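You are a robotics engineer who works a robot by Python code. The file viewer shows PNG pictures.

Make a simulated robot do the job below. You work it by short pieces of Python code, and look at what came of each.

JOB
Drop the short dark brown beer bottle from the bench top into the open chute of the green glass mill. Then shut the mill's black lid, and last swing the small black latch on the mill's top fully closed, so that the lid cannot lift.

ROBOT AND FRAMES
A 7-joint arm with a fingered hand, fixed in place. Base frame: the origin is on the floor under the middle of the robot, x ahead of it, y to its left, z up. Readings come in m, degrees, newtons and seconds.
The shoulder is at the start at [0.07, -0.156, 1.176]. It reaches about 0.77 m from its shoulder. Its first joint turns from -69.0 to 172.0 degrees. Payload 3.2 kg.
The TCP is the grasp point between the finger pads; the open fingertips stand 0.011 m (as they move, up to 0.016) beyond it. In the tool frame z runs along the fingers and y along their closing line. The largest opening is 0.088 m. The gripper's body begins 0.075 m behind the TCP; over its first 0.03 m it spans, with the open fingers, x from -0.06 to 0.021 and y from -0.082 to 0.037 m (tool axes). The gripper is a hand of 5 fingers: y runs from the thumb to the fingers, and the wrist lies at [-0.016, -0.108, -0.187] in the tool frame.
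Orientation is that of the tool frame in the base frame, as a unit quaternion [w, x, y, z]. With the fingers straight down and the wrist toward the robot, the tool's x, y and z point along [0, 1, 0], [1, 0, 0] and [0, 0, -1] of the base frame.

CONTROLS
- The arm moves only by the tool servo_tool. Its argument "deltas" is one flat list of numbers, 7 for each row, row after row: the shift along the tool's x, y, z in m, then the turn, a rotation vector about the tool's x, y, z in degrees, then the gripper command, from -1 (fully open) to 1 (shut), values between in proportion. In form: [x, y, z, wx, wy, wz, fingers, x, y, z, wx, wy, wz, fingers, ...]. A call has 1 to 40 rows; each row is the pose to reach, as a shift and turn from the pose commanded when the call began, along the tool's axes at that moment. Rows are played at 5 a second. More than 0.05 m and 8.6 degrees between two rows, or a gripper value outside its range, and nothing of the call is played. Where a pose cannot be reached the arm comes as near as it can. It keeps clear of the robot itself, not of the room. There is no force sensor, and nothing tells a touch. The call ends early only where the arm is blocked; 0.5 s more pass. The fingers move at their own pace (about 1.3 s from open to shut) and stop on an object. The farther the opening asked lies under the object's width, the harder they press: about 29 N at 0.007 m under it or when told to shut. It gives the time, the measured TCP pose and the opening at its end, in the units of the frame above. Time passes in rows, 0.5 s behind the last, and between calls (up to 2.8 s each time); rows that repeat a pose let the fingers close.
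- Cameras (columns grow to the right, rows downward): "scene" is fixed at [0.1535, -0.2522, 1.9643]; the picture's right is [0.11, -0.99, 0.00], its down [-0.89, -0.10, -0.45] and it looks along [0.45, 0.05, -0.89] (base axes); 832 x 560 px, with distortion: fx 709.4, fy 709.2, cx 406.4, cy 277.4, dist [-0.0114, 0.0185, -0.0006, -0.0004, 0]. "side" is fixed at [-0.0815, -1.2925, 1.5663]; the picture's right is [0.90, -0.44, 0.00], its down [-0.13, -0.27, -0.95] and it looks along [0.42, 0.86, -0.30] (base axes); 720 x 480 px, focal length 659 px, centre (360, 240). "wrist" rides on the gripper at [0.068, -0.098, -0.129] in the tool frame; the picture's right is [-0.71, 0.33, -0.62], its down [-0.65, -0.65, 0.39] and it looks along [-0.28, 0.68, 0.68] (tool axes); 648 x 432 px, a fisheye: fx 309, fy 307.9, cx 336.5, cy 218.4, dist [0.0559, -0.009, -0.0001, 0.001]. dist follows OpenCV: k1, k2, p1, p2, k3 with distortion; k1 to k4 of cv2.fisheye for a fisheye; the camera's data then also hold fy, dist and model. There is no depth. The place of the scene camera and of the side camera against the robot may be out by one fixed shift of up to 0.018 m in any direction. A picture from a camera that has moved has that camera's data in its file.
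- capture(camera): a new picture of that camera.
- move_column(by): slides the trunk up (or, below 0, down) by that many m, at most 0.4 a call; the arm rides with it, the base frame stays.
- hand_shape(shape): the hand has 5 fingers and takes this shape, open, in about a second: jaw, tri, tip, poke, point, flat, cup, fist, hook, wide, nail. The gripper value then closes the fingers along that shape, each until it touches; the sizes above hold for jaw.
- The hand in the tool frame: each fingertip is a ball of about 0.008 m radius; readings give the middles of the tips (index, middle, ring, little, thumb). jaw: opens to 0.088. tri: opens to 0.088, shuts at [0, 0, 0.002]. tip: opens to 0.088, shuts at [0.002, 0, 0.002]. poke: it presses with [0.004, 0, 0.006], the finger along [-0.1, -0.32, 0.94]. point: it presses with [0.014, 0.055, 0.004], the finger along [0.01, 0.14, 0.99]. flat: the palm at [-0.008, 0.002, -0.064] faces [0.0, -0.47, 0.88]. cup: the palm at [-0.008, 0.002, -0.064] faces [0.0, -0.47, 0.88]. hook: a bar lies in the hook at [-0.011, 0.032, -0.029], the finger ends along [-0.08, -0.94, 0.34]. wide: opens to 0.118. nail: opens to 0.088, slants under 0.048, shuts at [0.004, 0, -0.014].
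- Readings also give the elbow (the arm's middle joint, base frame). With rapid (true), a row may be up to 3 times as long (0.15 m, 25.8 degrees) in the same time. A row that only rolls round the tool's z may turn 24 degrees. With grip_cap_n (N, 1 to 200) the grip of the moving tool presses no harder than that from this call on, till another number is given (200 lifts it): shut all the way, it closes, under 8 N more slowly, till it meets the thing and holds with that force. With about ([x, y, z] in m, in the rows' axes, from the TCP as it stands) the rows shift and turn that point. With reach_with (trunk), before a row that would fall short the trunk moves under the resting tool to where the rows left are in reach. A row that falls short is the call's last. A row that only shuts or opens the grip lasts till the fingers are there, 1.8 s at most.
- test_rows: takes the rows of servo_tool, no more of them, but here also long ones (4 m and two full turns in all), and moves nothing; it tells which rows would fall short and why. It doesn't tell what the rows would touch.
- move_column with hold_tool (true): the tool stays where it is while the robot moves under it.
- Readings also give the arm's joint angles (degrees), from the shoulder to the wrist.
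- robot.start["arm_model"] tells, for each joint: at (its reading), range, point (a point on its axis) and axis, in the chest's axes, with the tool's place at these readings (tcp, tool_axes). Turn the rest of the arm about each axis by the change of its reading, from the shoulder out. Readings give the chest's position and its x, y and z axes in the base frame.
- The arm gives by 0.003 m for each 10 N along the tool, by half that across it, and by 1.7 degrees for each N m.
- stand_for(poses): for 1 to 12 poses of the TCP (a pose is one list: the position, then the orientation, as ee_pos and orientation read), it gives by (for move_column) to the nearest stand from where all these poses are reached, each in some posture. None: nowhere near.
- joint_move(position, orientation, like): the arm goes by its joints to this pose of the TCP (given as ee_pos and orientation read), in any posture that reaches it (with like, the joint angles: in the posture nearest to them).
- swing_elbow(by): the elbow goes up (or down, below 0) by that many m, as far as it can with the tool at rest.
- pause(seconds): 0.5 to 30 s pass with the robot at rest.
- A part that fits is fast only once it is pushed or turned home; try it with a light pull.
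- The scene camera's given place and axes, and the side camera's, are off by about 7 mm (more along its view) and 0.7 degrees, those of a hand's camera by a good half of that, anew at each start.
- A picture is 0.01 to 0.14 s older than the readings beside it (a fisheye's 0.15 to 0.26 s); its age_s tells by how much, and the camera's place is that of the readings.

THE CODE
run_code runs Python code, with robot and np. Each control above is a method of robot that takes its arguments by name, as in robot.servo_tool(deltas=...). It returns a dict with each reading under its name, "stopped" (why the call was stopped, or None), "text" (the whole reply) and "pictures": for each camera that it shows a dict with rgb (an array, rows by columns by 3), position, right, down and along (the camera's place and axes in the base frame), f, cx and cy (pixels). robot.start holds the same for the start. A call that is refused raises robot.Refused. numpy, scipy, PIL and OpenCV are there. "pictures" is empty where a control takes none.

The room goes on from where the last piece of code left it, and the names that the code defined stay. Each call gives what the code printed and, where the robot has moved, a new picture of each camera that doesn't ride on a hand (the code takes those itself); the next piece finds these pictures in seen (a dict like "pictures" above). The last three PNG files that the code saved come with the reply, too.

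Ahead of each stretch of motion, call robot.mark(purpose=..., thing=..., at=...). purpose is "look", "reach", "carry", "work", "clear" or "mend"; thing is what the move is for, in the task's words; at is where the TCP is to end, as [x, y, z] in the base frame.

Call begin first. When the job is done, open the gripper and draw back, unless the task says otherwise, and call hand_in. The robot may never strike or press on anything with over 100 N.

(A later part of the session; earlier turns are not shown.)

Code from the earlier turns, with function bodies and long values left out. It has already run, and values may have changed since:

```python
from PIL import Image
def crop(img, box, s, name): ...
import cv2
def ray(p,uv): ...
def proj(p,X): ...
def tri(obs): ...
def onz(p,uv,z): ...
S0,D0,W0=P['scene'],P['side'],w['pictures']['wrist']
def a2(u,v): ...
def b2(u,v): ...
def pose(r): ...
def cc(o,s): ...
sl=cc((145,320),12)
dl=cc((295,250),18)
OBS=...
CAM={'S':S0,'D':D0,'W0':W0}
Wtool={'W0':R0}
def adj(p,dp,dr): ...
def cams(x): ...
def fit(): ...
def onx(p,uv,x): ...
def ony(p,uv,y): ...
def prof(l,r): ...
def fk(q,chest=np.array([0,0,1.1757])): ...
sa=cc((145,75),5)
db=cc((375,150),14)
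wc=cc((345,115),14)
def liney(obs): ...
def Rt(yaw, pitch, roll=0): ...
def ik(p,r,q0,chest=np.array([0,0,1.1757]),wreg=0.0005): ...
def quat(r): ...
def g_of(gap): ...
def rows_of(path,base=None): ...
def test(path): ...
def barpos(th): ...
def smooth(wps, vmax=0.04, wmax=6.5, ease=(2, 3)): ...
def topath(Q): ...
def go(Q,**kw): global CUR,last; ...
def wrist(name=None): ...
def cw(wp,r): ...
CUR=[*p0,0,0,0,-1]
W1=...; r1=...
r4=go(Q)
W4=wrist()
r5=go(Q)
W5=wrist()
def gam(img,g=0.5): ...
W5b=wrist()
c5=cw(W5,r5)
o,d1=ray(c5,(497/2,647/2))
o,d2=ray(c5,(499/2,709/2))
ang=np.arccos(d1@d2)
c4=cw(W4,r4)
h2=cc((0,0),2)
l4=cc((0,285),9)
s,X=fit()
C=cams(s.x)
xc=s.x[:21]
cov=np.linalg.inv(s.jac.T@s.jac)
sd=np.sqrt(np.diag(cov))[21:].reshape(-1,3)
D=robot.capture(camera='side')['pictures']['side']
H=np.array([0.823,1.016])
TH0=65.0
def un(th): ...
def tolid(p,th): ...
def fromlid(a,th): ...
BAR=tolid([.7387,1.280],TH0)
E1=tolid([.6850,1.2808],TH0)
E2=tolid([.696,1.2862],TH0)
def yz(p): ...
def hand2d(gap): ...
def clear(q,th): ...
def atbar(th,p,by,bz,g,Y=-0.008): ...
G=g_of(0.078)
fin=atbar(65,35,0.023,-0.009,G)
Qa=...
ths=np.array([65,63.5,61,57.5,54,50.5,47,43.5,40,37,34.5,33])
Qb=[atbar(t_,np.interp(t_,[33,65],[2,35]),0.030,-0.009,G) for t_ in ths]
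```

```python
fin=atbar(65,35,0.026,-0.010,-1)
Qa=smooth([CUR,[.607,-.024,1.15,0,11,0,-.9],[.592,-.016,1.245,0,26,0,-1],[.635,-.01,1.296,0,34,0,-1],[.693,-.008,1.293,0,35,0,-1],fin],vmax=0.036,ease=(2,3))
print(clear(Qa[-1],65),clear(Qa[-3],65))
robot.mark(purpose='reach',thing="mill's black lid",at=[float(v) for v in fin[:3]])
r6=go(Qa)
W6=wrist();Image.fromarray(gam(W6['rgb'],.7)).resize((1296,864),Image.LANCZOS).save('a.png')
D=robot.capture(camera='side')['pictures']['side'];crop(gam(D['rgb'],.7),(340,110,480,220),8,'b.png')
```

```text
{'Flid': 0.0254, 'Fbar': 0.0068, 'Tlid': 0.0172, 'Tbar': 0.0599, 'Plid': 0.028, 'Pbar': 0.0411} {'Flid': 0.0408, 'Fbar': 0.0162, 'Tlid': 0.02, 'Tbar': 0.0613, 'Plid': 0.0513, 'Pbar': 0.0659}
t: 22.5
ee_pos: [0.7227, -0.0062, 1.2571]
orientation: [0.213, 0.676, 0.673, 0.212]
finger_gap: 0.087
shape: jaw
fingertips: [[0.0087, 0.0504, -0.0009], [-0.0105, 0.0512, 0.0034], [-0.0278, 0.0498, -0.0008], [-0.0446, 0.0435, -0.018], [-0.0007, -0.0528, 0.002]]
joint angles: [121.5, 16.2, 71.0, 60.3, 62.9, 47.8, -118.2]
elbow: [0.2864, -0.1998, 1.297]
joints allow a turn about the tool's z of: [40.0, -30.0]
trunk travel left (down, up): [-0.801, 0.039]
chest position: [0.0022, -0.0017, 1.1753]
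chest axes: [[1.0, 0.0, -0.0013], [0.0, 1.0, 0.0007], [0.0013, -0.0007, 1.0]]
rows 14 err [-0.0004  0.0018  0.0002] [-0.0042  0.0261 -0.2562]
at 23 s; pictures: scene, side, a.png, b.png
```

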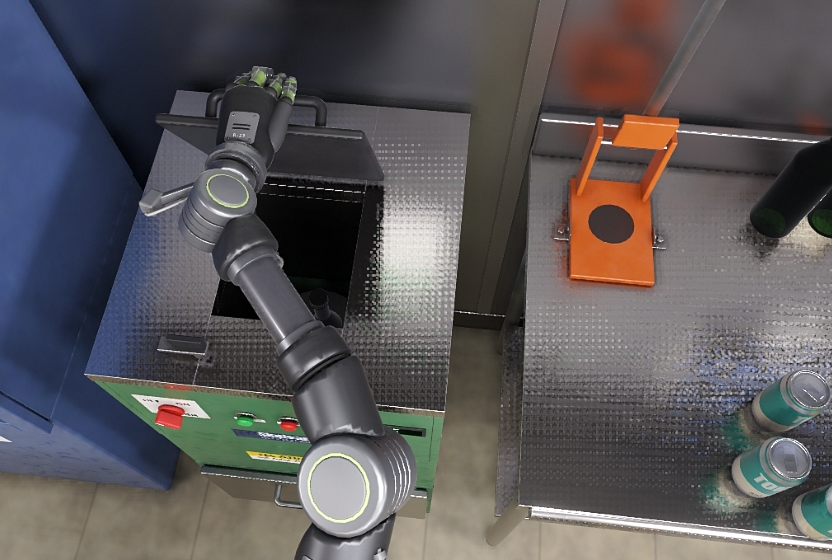

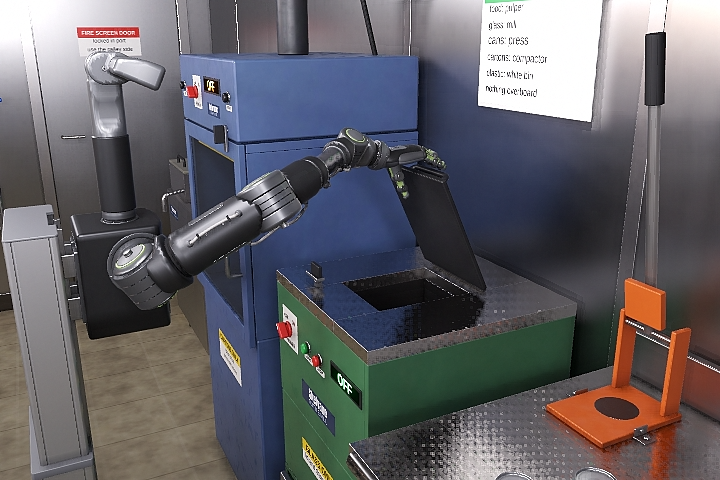

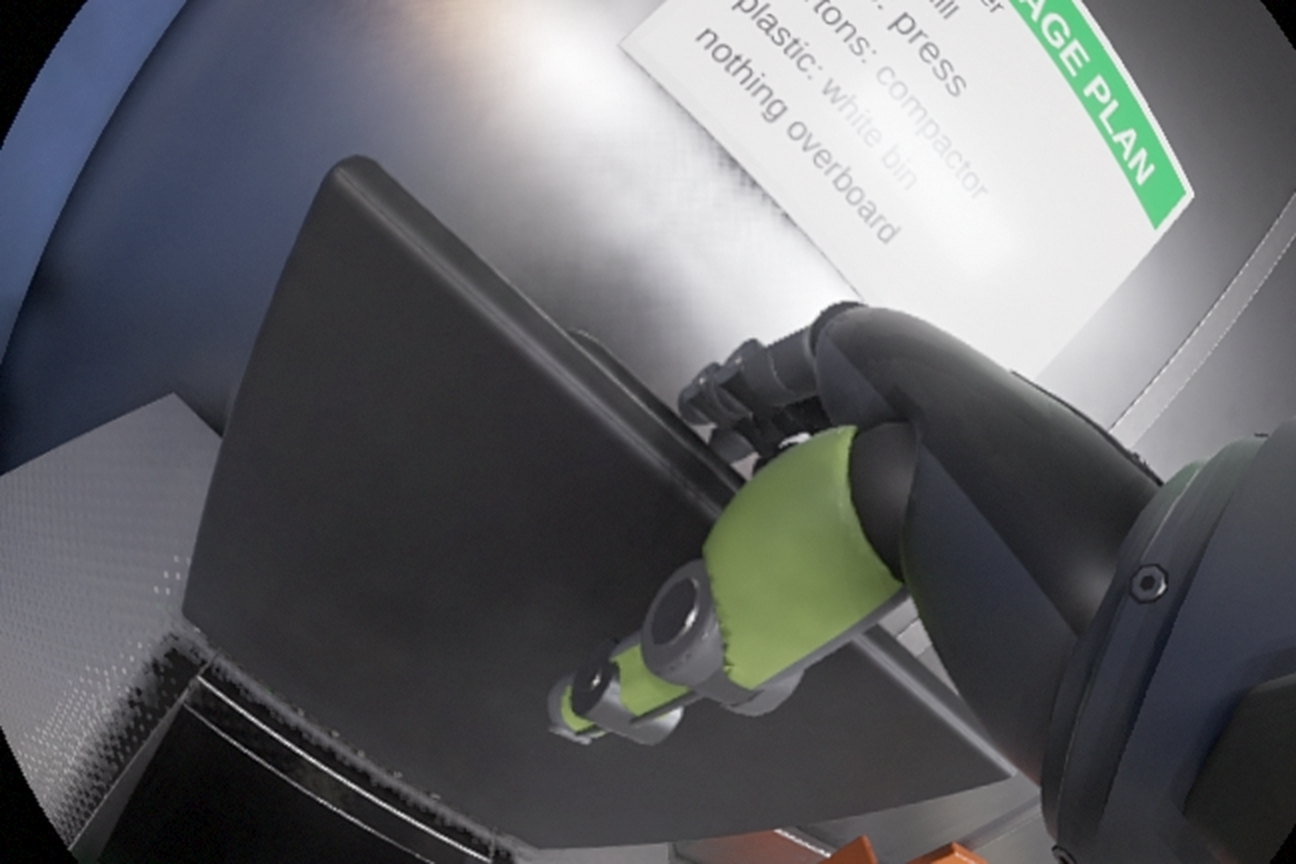

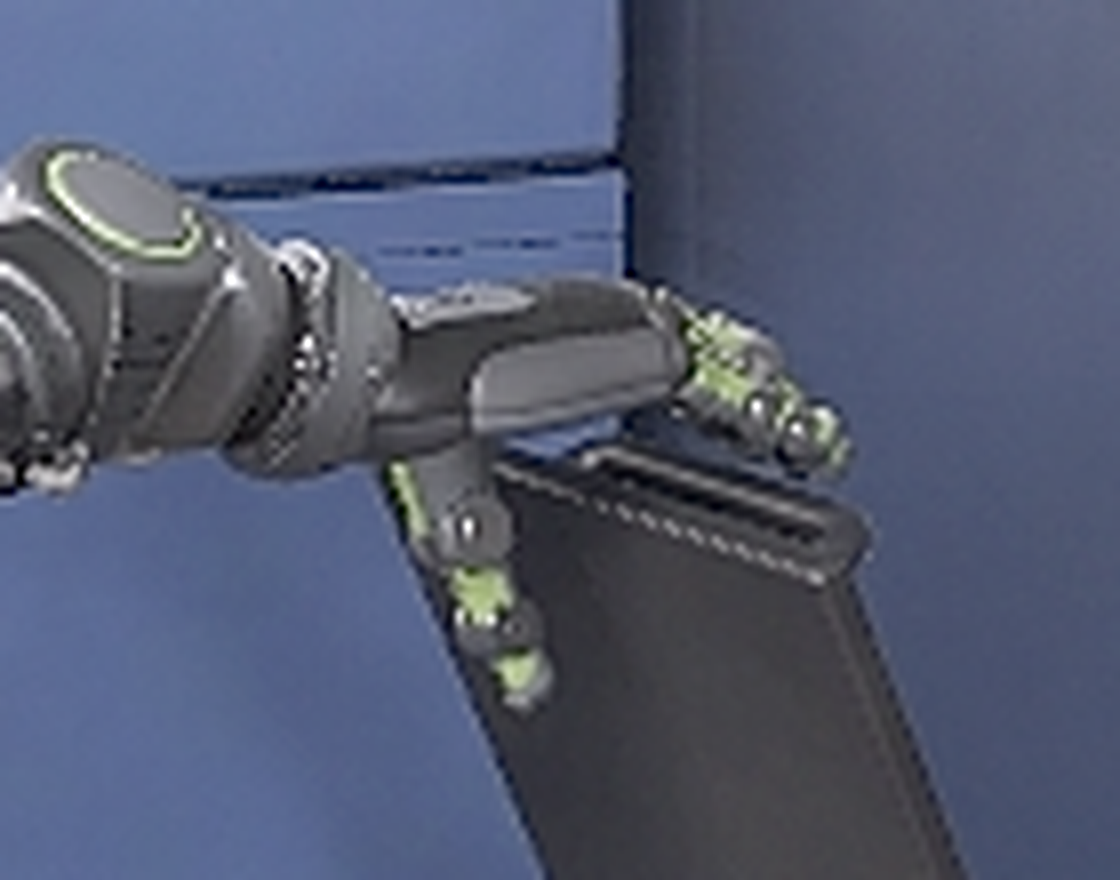

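```python
ths=np.array([65,63.5,61,57.5,54,50.5,47,43.5,40,37,34.5,33]);
Qb=[atbar(t_,np.interp(t_,[33,65],[2,35]),0.033,-0.011,-1) for t_ in ths]
robot.mark(purpose='work',thing="mill's black lid",at=[0.547,-0.008,1.048])
r7=go(Qb)
W7=wrist();Image.fromarray(gam(W7['rgb'],.7)).resize((1296,864),Image.LANCZOS).save('a.png')
D7=robot.capture(camera='side')['pictures']['side'];crop(gam(D7['rgb'],.7),(300,130,500,310),6,'b.png')
```

```text
t: 25.3
ee_pos: [0.5805, -0.0069, 1.1831]
orientation: [0.013, 0.708, 0.706, 0.011]
finger_gap: 0.0871
shape: jaw
fingertips: [[0.009, 0.0497, -0.0018], [-0.0105, 0.0512, 0.0034], [-0.0278, 0.0498, -0.0008], [-0.0451, 0.0451, -0.0191], [-0.0007, -0.0528, 0.002]]
joint angles: [125.1, 26.8, 77.3, 80.7, 88.7, 75.3, -125.4]
elbow: [0.2662, -0.2428, 1.3034]
joints allow a turn about the tool's z of: [70.0, -30.0]
trunk travel left (down, up): [-0.801, 0.039]
chest position: [0.0019, -0.0007, 1.1765]
chest axes: [[1.0, 0.0, -0.001], [0.0, 1.0, 0.0007], [0.001, -0.0007, 1.0]]
rows 12 err [0.0015 0.0011 0.    ] [-0.1592  0.0552 -0.1649]
at 26 s; pictures: scene, side, a.png, b.png
```

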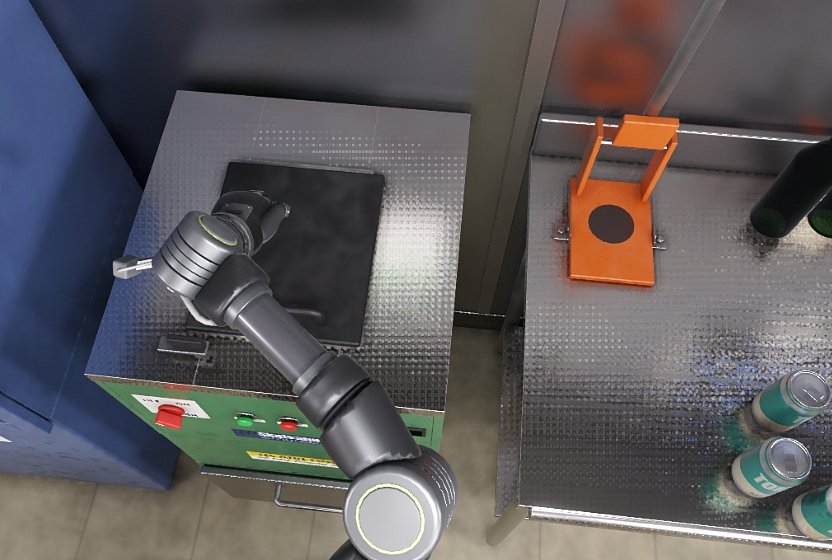

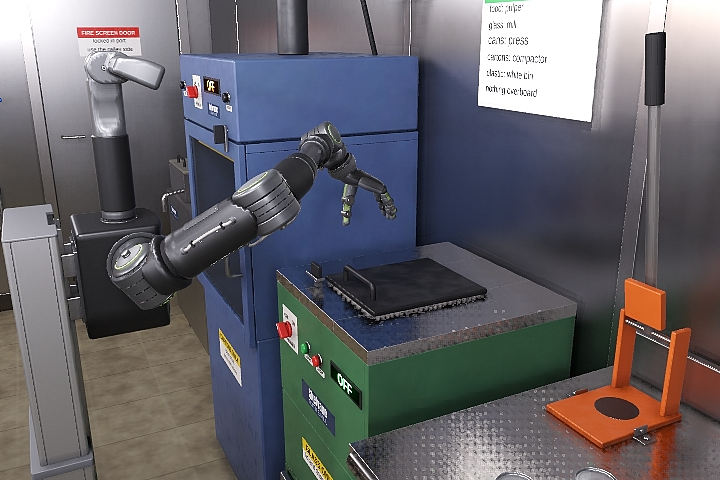

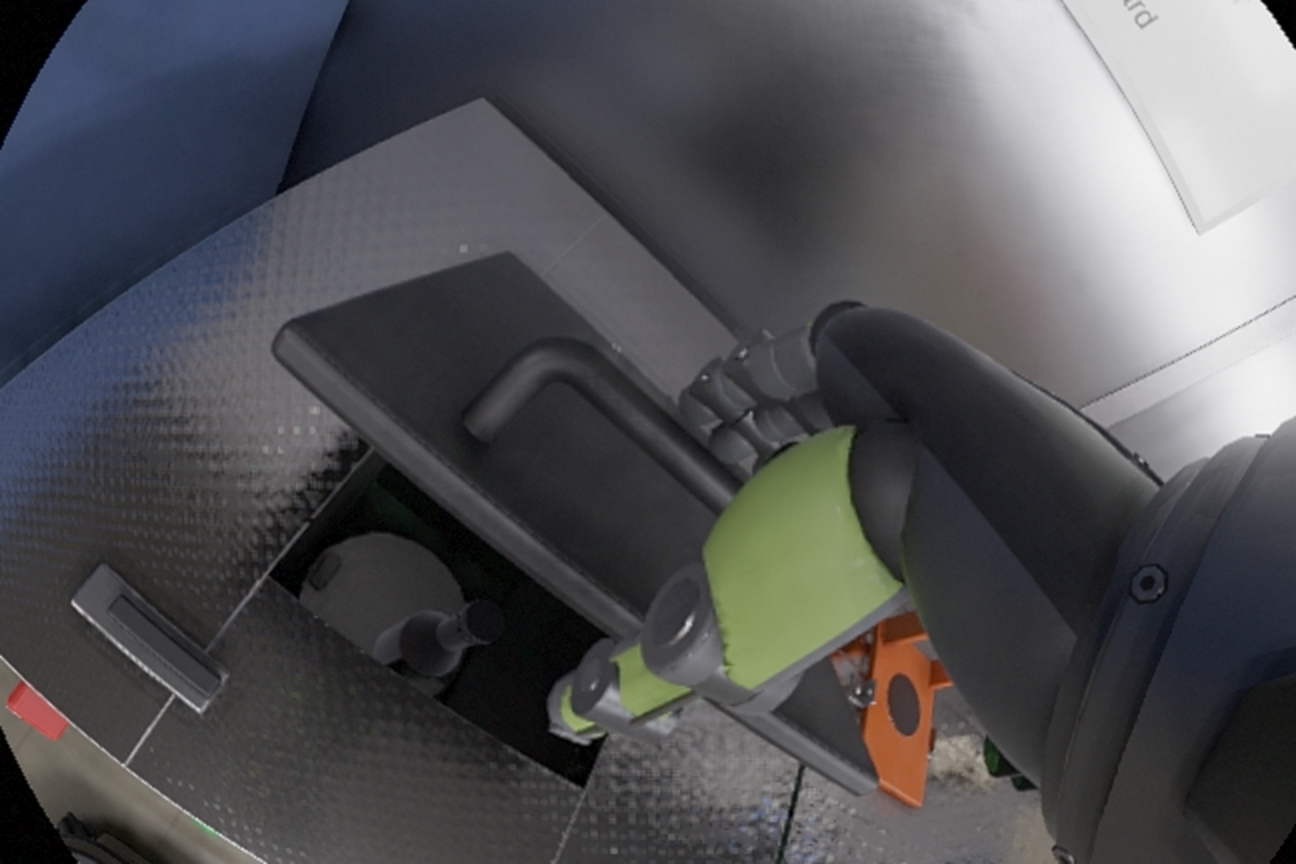

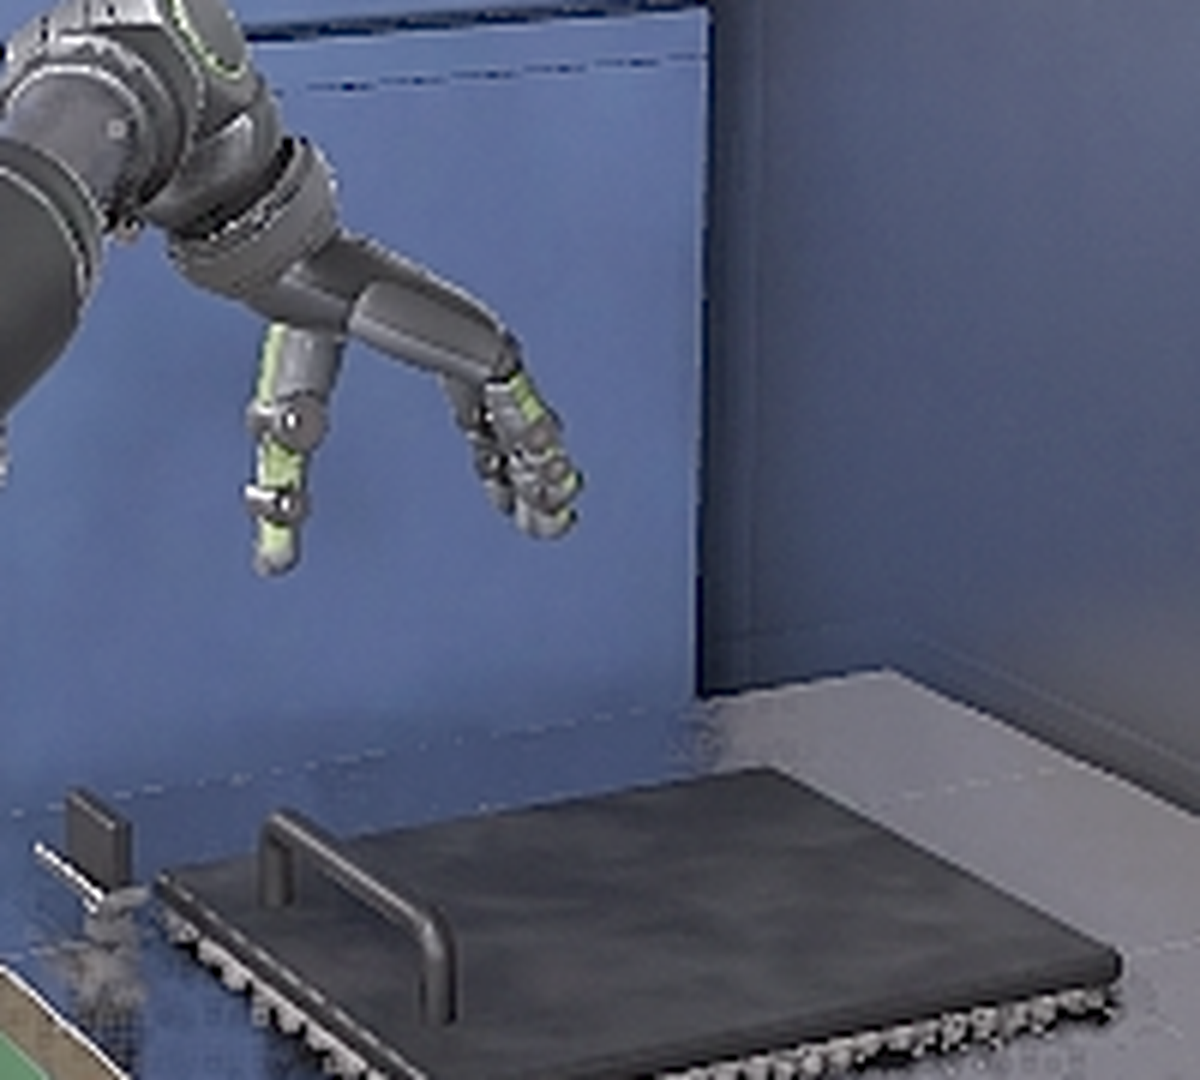

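```python
W8=wrist();Image.fromarray(gam(W8['rgb'],.7)).resize((1296,864),Image.LANCZOS).save('a.png')
D8=robot.capture(camera='side')['pictures']['side'];S8=robot.capture(camera='scene')['pictures']['scene']
c8=cw(W8,r7)
def over(img,cam,box,s,lines,name,g=.7):
    im=np.array(Image.fromarray(gam(img,g)).crop(box).resize(((box[2]-box[0])*s,(box[3]-box[1])*s),Image.LANCZOS))
    for L,col in lines:
        L=np.array(L,float);pts=np.vstack([np.linspace(L[i],L[i+1],12) for i in range(len(L)-1)])
        uv=(proj(cam,pts)-box[:2]+.5)*s-.5
        cv2.polylines(im,[np.round(uv).astype(np.int32)],False,col,1,cv2.LINE_AA)
    Image.fromarray(im).save(name)
def rect(x0,x1,y0,y1,z): return [[x0,y0,z],[x1,y0,z],[x1,y1,z],[x0,y1,z],[x0,y0,z]]
lines=[(rect(.524,.824,-.152,.108,1.015),(255,0,0)),([[.548,-.091,1.015],[.548,-.091,1.051],[.548,.051,1.051],[.548,.051,1.015]],(255,255,0)),(rect(.4885,.4985,.0635,.1135,1.054),(0,255,0)),(rect(.4825,.5045,.0635,.1335,1.025),(0,255,0))]
over(D8['rgb'],C['D'],(295,245,495,335),6,lines,'b.png')
over(W8['rgb'],c8,(0,130,330,432),3,lines,'c.png')
```

```text
at 26 s; pictures: a.png, b.png, c.png
```

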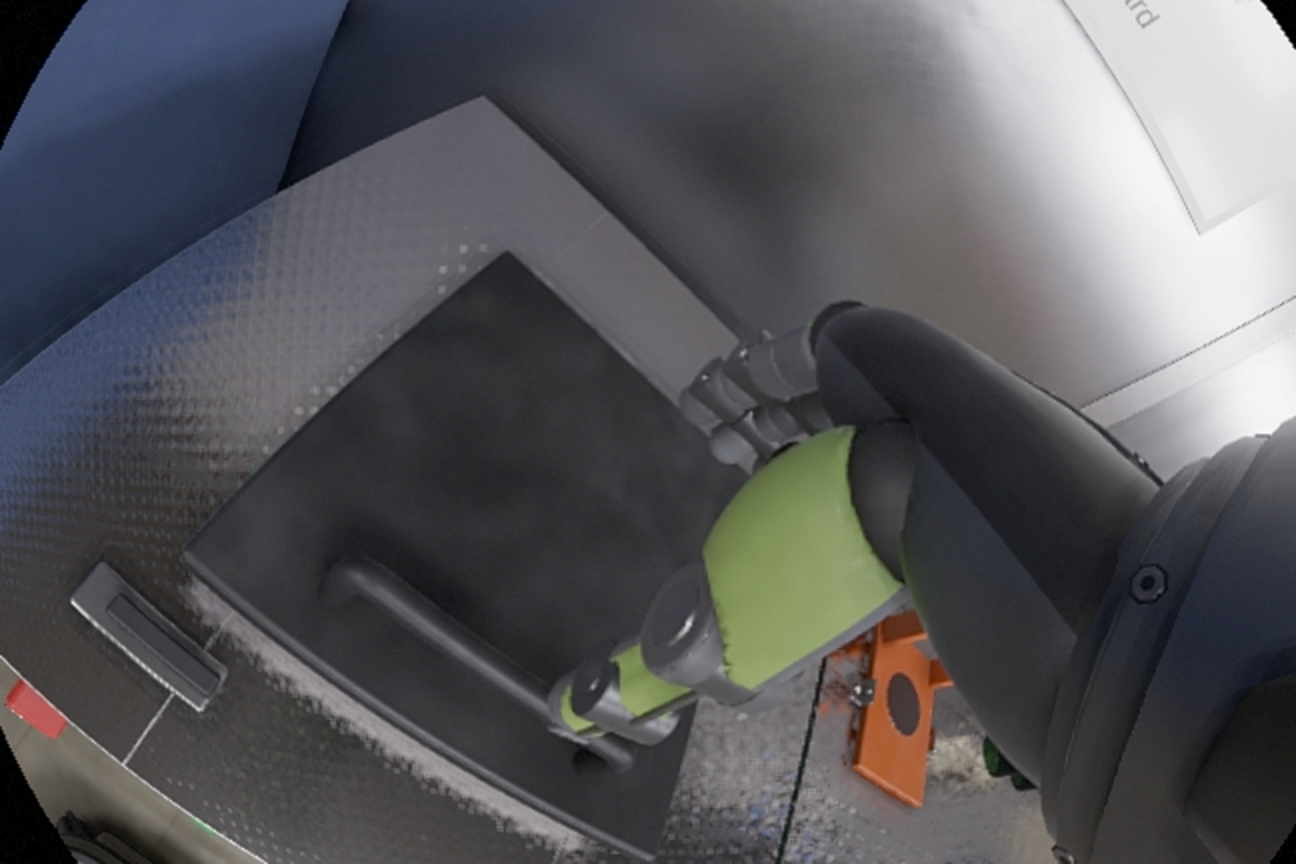

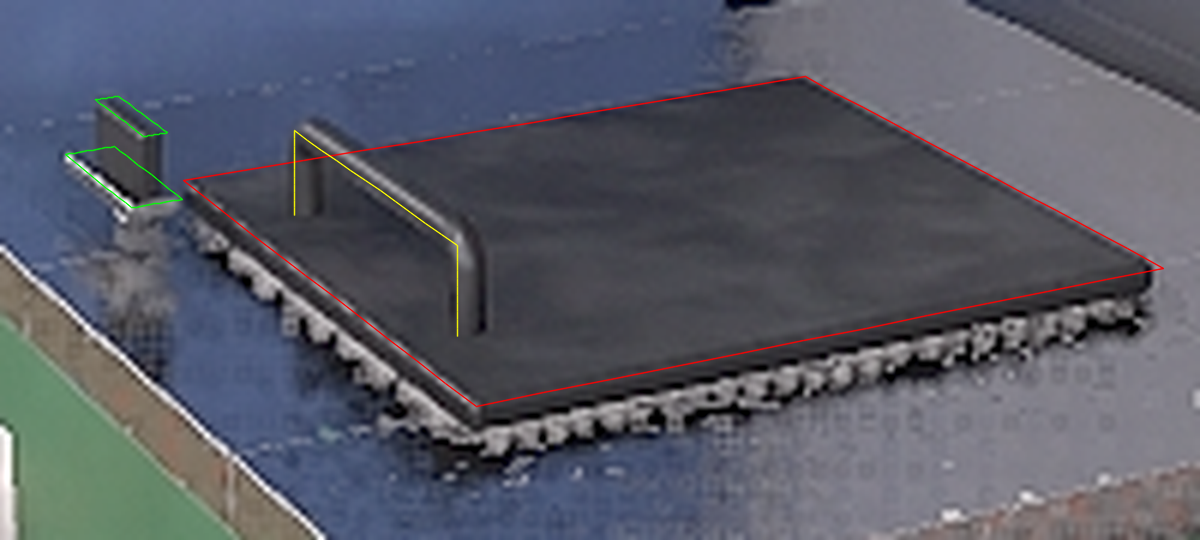

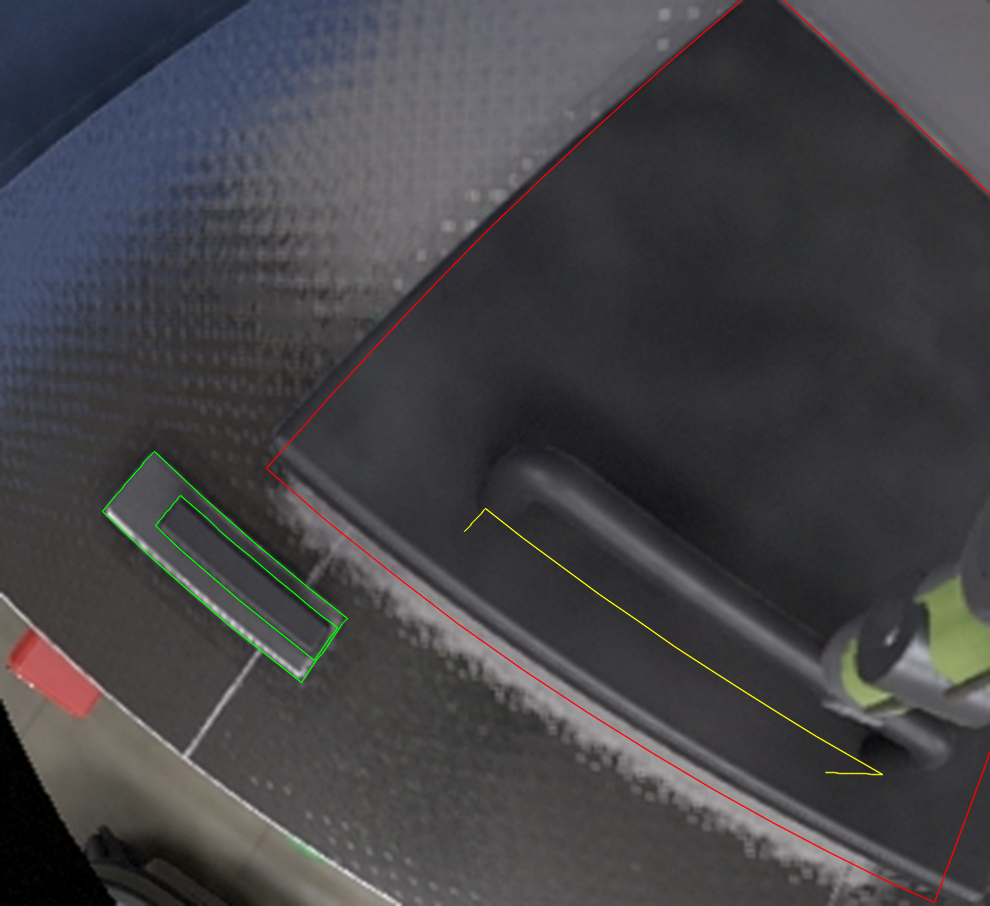

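```python
dc=cc((295,245),6);w3=cc((0,130),3)
print('lid FL',tri([(C['D'],dc(192,183)),(c8,w3(280,437))]),'lid FR',tri([(C['D'],dc(482,406)),(c8,h2(655,857))]),'lid BL',tri([(C['D'],dc(803,77)),(c8,h2(509,252))]))
print('handle',liney([(C['D'],dc(390,172)),(c8,w3(700,590))]))
PV=np.array([0.4935,0.0735]);THUMB=np.array([-0.0005,-0.0526,0.002])
def thumb_at(pt,yaw,pit,roll=0):
    return np.r_[np.array(pt)-Rt(yaw,pit,roll).apply(THUMB),yaw,pit,roll,-1]
def latch_pt(al,r=0.029,off=0.013,z=1.040):
    a=np.radians(al);return np.r_[PV+r*np.array([np.sin(a),np.cos(a)])-off*np.array([np.cos(a),-np.sin(a)]),z]
pre=thumb_at(latch_pt(0,off=0.021),0,25)
Qc=smooth([CUR,thumb_at([.482,.075,1.125],0,18),thumb_at(latch_pt(0,off=0.023,z=1.075),0,24),pre],vmax=0.034,ease=(2,3))
als=np.array([0,6,15,25,35,45,55,65,74,82,88,92,95])
Qd=[thumb_at(latch_pt(a),-50*a/95,25) for a in als]
for q in Qc: print(q[:5],q[:3]+Rt(*q[3:6]).apply(THUMB))
t=test(topath(Qc+Qd))
print('compactor side', onz(C['S'],(168,490),0))
if 'every row is in reach' in t['text']:
    robot.mark(purpose='reach',thing="small black latch on the mill's top",at=[float(v) for v in pre[:3]])
    r9=go(Qc)
    W9=wrist();c9=cw(W9,r9)
    over(W9['rgb'],c9,(0,0,648,432),2,lines[2:],'a.png')
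    D9=robot.capture(camera='side')['pictures']['side'];over(D9['rgb'],C['D'],(270,210,400,320),8,[],'b.png')
```

```text
lid FL (array([0.5324, 0.1124, 1.0115]), [0.00216207025309009, 0.0021620702530901616]) lid FR (array([ 0.527 , -0.1632,  1.0215]), [0.006121189834963592, 0.006121189834963461]) lid BL (array([0.8211, 0.1053, 1.0155]), [0.0005798410344210619, 0.0005798410344209512])
handle (array([0.5684, 1.0448]), array([0., 0.]))
[0.5739 0.0006 1.182  0.     3.5732] [0.5215 0.0001 1.1767]
[0.5639 0.0175 1.1779 0.     6.707 ] [0.5119 0.017  1.1697]
[ 0.5498  0.0419  1.1673  0.     11.3198] [0.4986 0.0414 1.1551]
[ 0.5372  0.0647  1.1522  0.     15.785 ] [0.4871 0.0642 1.136 ]
[ 0.5264  0.0854  1.1332  0.     19.976 ] [0.4776 0.0849 1.1134]
[ 0.5187  0.101   1.1089  0.     23.233 ] [0.4712 0.1005 1.0863]
[ 0.5178  0.103   1.0866  0.     24.5177] [0.4708 0.1025 1.0629]
[ 0.5185  0.103   1.0715  0.     24.9404] [0.4717 0.1025 1.0475]
[ 0.5193  0.103   1.064   0.     25.    ] [0.4725 0.1025 1.04  ]
every row is in reach
fingertips at the last pose, as now bent (base frame): [[0.59, 0.021, 1.087], [0.578, 0.006, 1.083], [0.562, -0.003, 1.086], [0.541, -0.005, 1.1], [0.523, 0.085, 1.04]]
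compactor side [0.4382 0.4249 0.    ]
t: 29.0
ee_pos: [0.5203, 0.1029, 1.0622]
orientation: [0.151, 0.69, 0.691, 0.152]
finger_gap: 0.0871
shape: jaw
fingertips: [[0.009, 0.0497, -0.0018], [-0.0105, 0.0512, 0.0034], [-0.0278, 0.0498, -0.0008], [-0.0451, 0.0451, -0.0191], [-0.0007, -0.0528, 0.002]]
joint angles: [123.1, 13.4, 64.7, 109.5, 51.2, 72.9, -71.4]
elbow: [0.2833, -0.1886, 1.2988]
joints allow a turn about the tool's z of: [100.0, -60.0]
trunk travel left (down, up): [-0.801, 0.039]
chest position: [0.0012, -0.0019, 1.1753]
chest axes: [[1.0, 0.0, -0.0008], [0.0, 1.0, 0.0005], [0.0008, -0.0005, 1.0]]
rows 9 err [ 0.001  -0.0001 -0.0018] [0.0616 0.2501 0.0967]
at 29 s; pictures: scene, side, a.png, b.png
```

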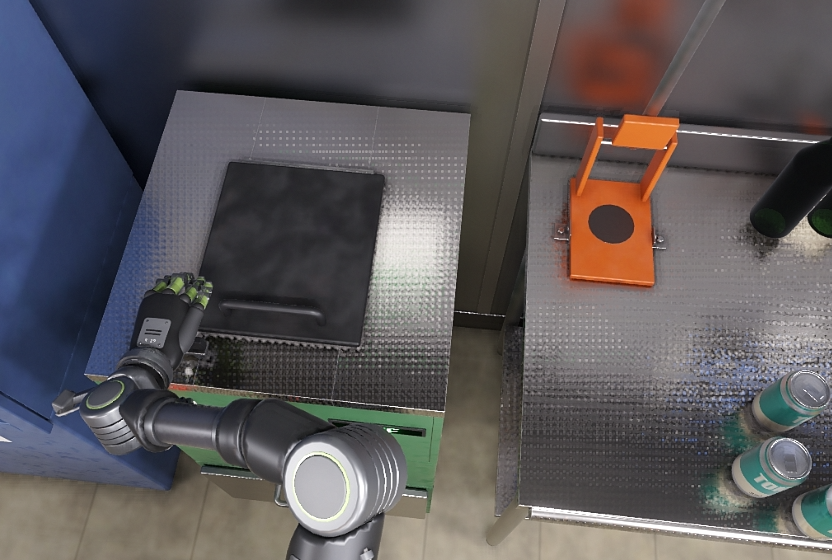

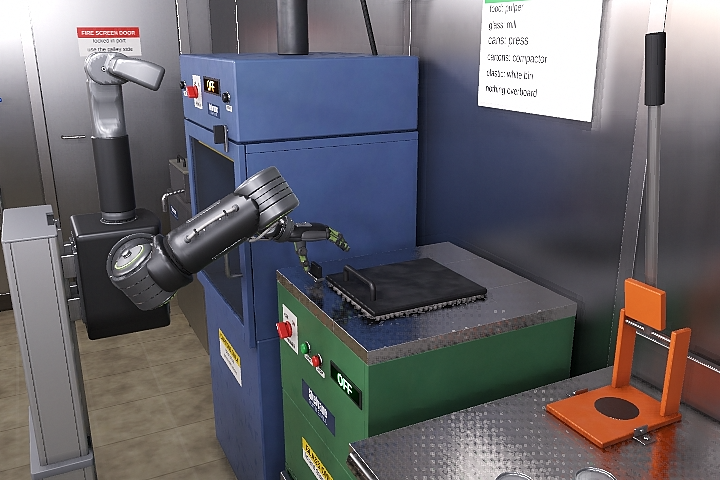

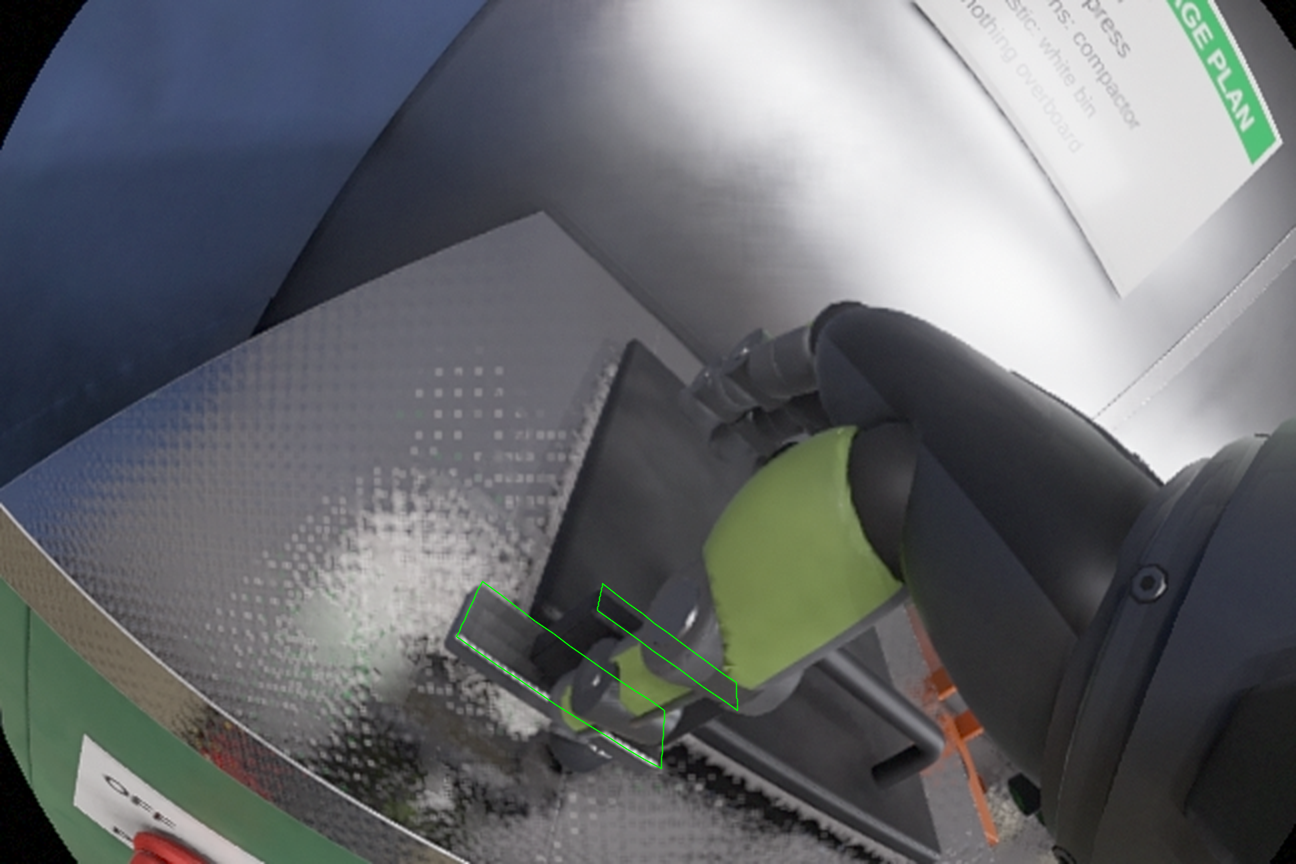

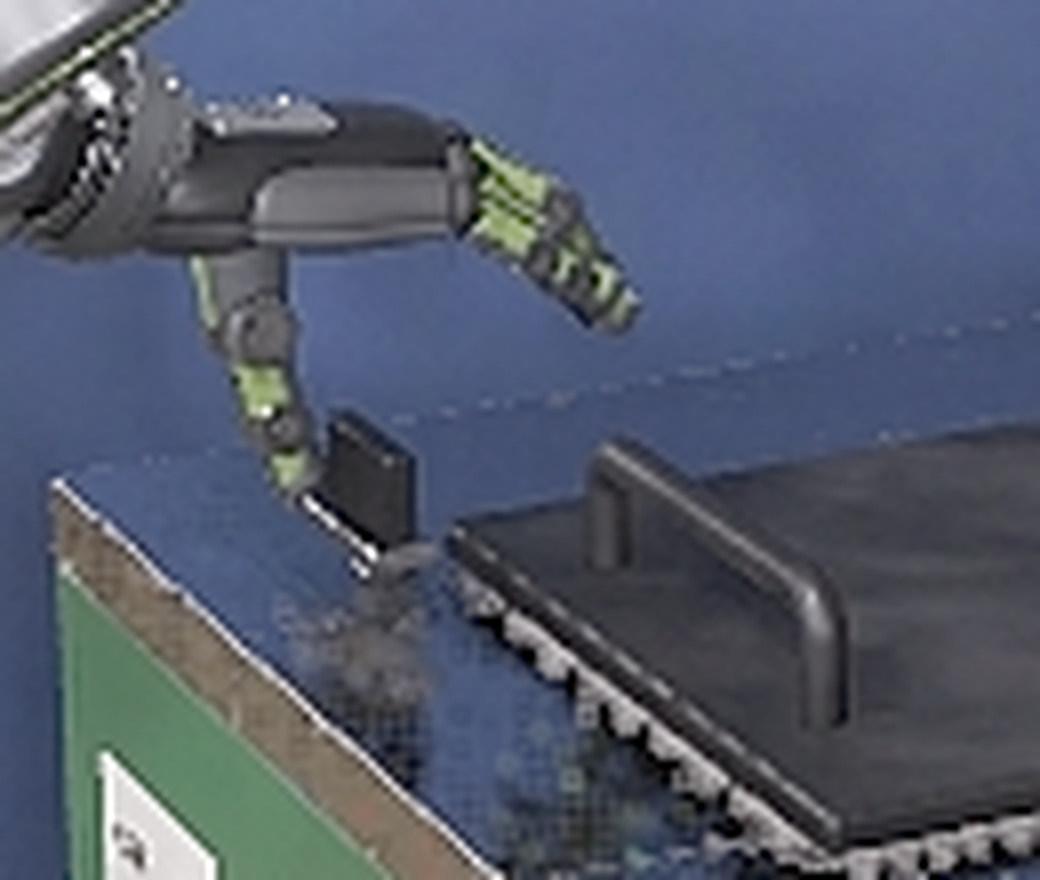

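```python
als=np.array([-8,0,9,19,29,39,49,59,69,78,85,90,93])
Qd=[thumb_at(latch_pt(max(a,0),off=0.013+(0.004 if a<0 else 0),z=1.0415),-50*max(a,0)/95,25) for a in als]
robot.mark(purpose='work',thing="small black latch on the mill's top",at=[float(v) for v in Qd[-1][:3]])
r10=go(Qd)
def latch_lines(al):
    a=np.radians(al);d=np.array([np.sin(a),np.cos(a)]);t=np.array([np.cos(a),-np.sin(a)])
    f=lambda l0,l1,w,z:[np.r_[PV+l*d+s_*w*t,z] for l,s_ in((l0,-1),(l1,-1),(l1,1),(l0,1),(l0,-1))]
    return [(f(-.01,.04,.005,1.054),(0,255,0)),(f(-.01,.06,.011,1.025),(0,255,0))]
W10=wrist();c10=cw(W10,r10)
over(W10['rgb'],c10,(0,0,648,432),2,latch_lines(90),'a.png')
D10=robot.capture(camera='side')['pictures']['side'];over(D10['rgb'],C['D'],(270,210,400,320),8,latch_lines(90),'b.png')
p,rr=pose(r10);print('thumb',p+rr.apply(r10['fingertips'][4]),latch_pt(90))
```

```text
t: 32.0
ee_pos: [0.5545, 0.0548, 1.0659]
orientation: [0.2, 0.915, 0.343, 0.074]
finger_gap: 0.0871
shape: jaw
fingertips: [[0.009, 0.0497, -0.0018], [-0.0105, 0.0512, 0.0034], [-0.0278, 0.0498, -0.0008], [-0.0454, 0.0458, -0.0198], [0.0019, -0.0533, 0.0015]]
joint angles: [114.4, -9.6, 64.1, 69.4, 70.5, 104.4, -61.6]
elbow: [0.2928, -0.0866, 1.2635]
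joints allow a turn about the tool's z of: [20.0, -100.0]
trunk travel left (down, up): [-0.801, 0.039]
chest position: [0.0018, 0.0018, 1.174]
chest axes: [[1.0, 0.0002, -0.001], [-0.0002, 1.0, -0.0014], [0.001, 0.0014, 1.0]]
rows 13 err [0.0002 0.0048 0.0004] [0.2186 0.3256 0.0231]
thumb [0.5245 0.0921 1.0423] [0.5225 0.0865 1.04  ]
at 32 s; pictures: scene, side, a.png, b.png
```

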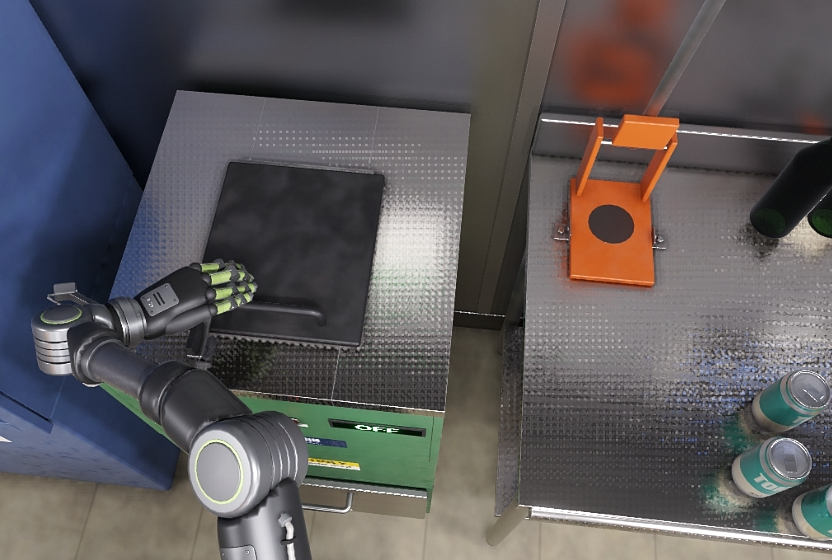

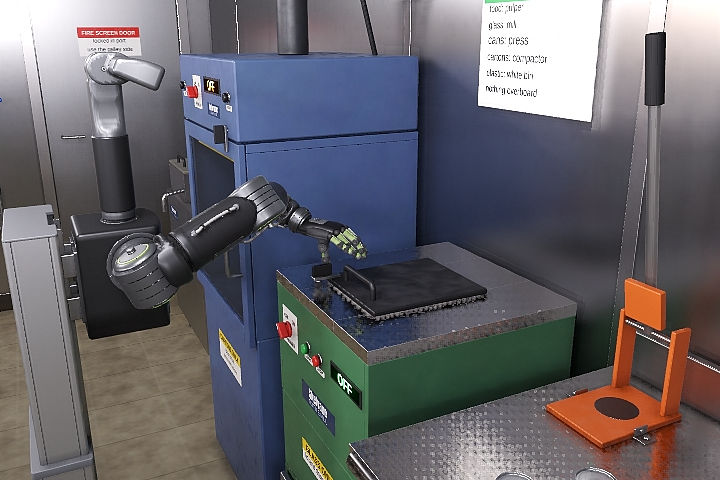

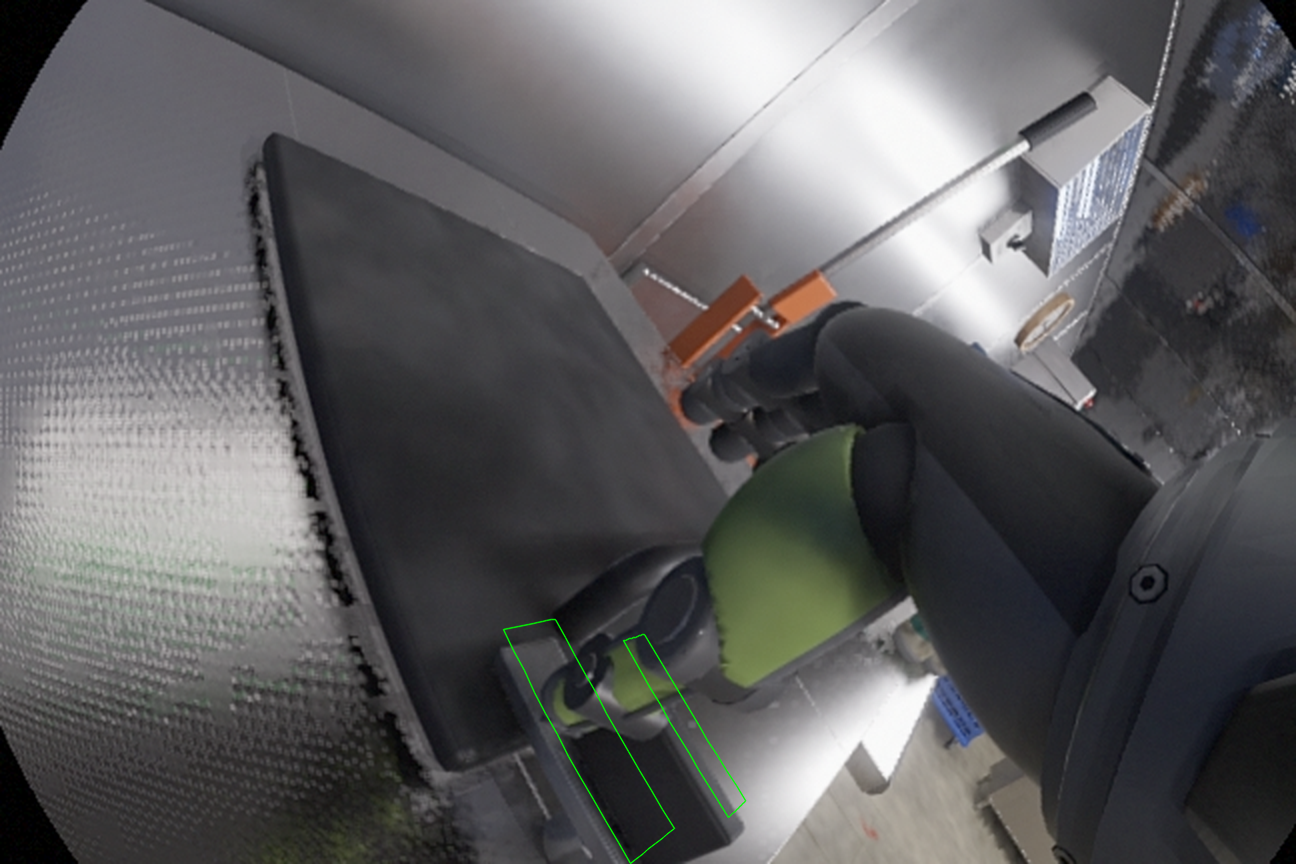

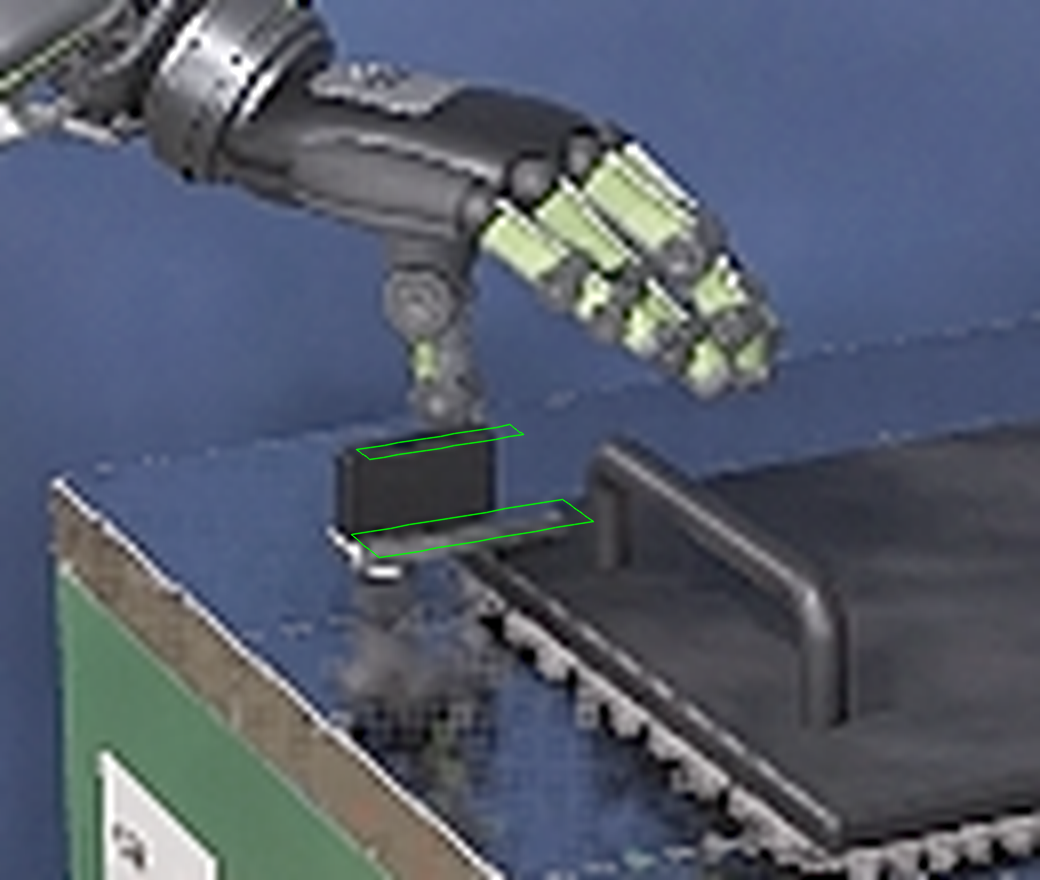

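```python
W11=wrist();S11=robot.capture(camera='scene')['pictures']['scene']
crop(gam(W11['rgb'],.55),(225,300,385,432),8,'a.png')
crop(gam(S11['rgb'],.7),(165,305,235,375),14,'b.png')
# top-down views of the bar's top plane
def ortho(img,cam,z,name=None,x0=.45,x1=.59,y0=.02,y1=.14,res=0.0002,g=.6):
    xs=np.arange(x1,x0,-res);ys=np.arange(y1,y0,-res);Xg,Yg=np.meshgrid(xs,ys,indexing='ij')
    uv=proj(cam,np.c_[Xg.ravel(),Yg.ravel(),np.full(Xg.size,z)]).reshape(*Xg.shape,2).astype(np.float32)
    im=cv2.remap(gam(img,g),uv[...,0],uv[...,1],cv2.INTER_CUBIC)
    for y in np.arange(.04,.13,.02):
        c=int(round((y1-y)/res));im[::6,c]=(255,255,0);cv2.putText(im,'%.2f'%y,(c+2,12),0,.4,(255,255,0))
    for x in np.arange(.46,.585,.02):
        c=int(round((x1-x)/res));im[c,::6]=(255,255,0);cv2.putText(im,'%.2f'%x,(2,c-2),0,.4,(255,255,0))
    return im
Image.fromarray(np.hstack([ortho(W11['rgb'],cw(W11,r10),1.0245),ortho(S11['rgb'],C['S'],1.0245)])).save('c.png')
```

```text
at 32 s; pictures: a.png, b.png, c.png
```

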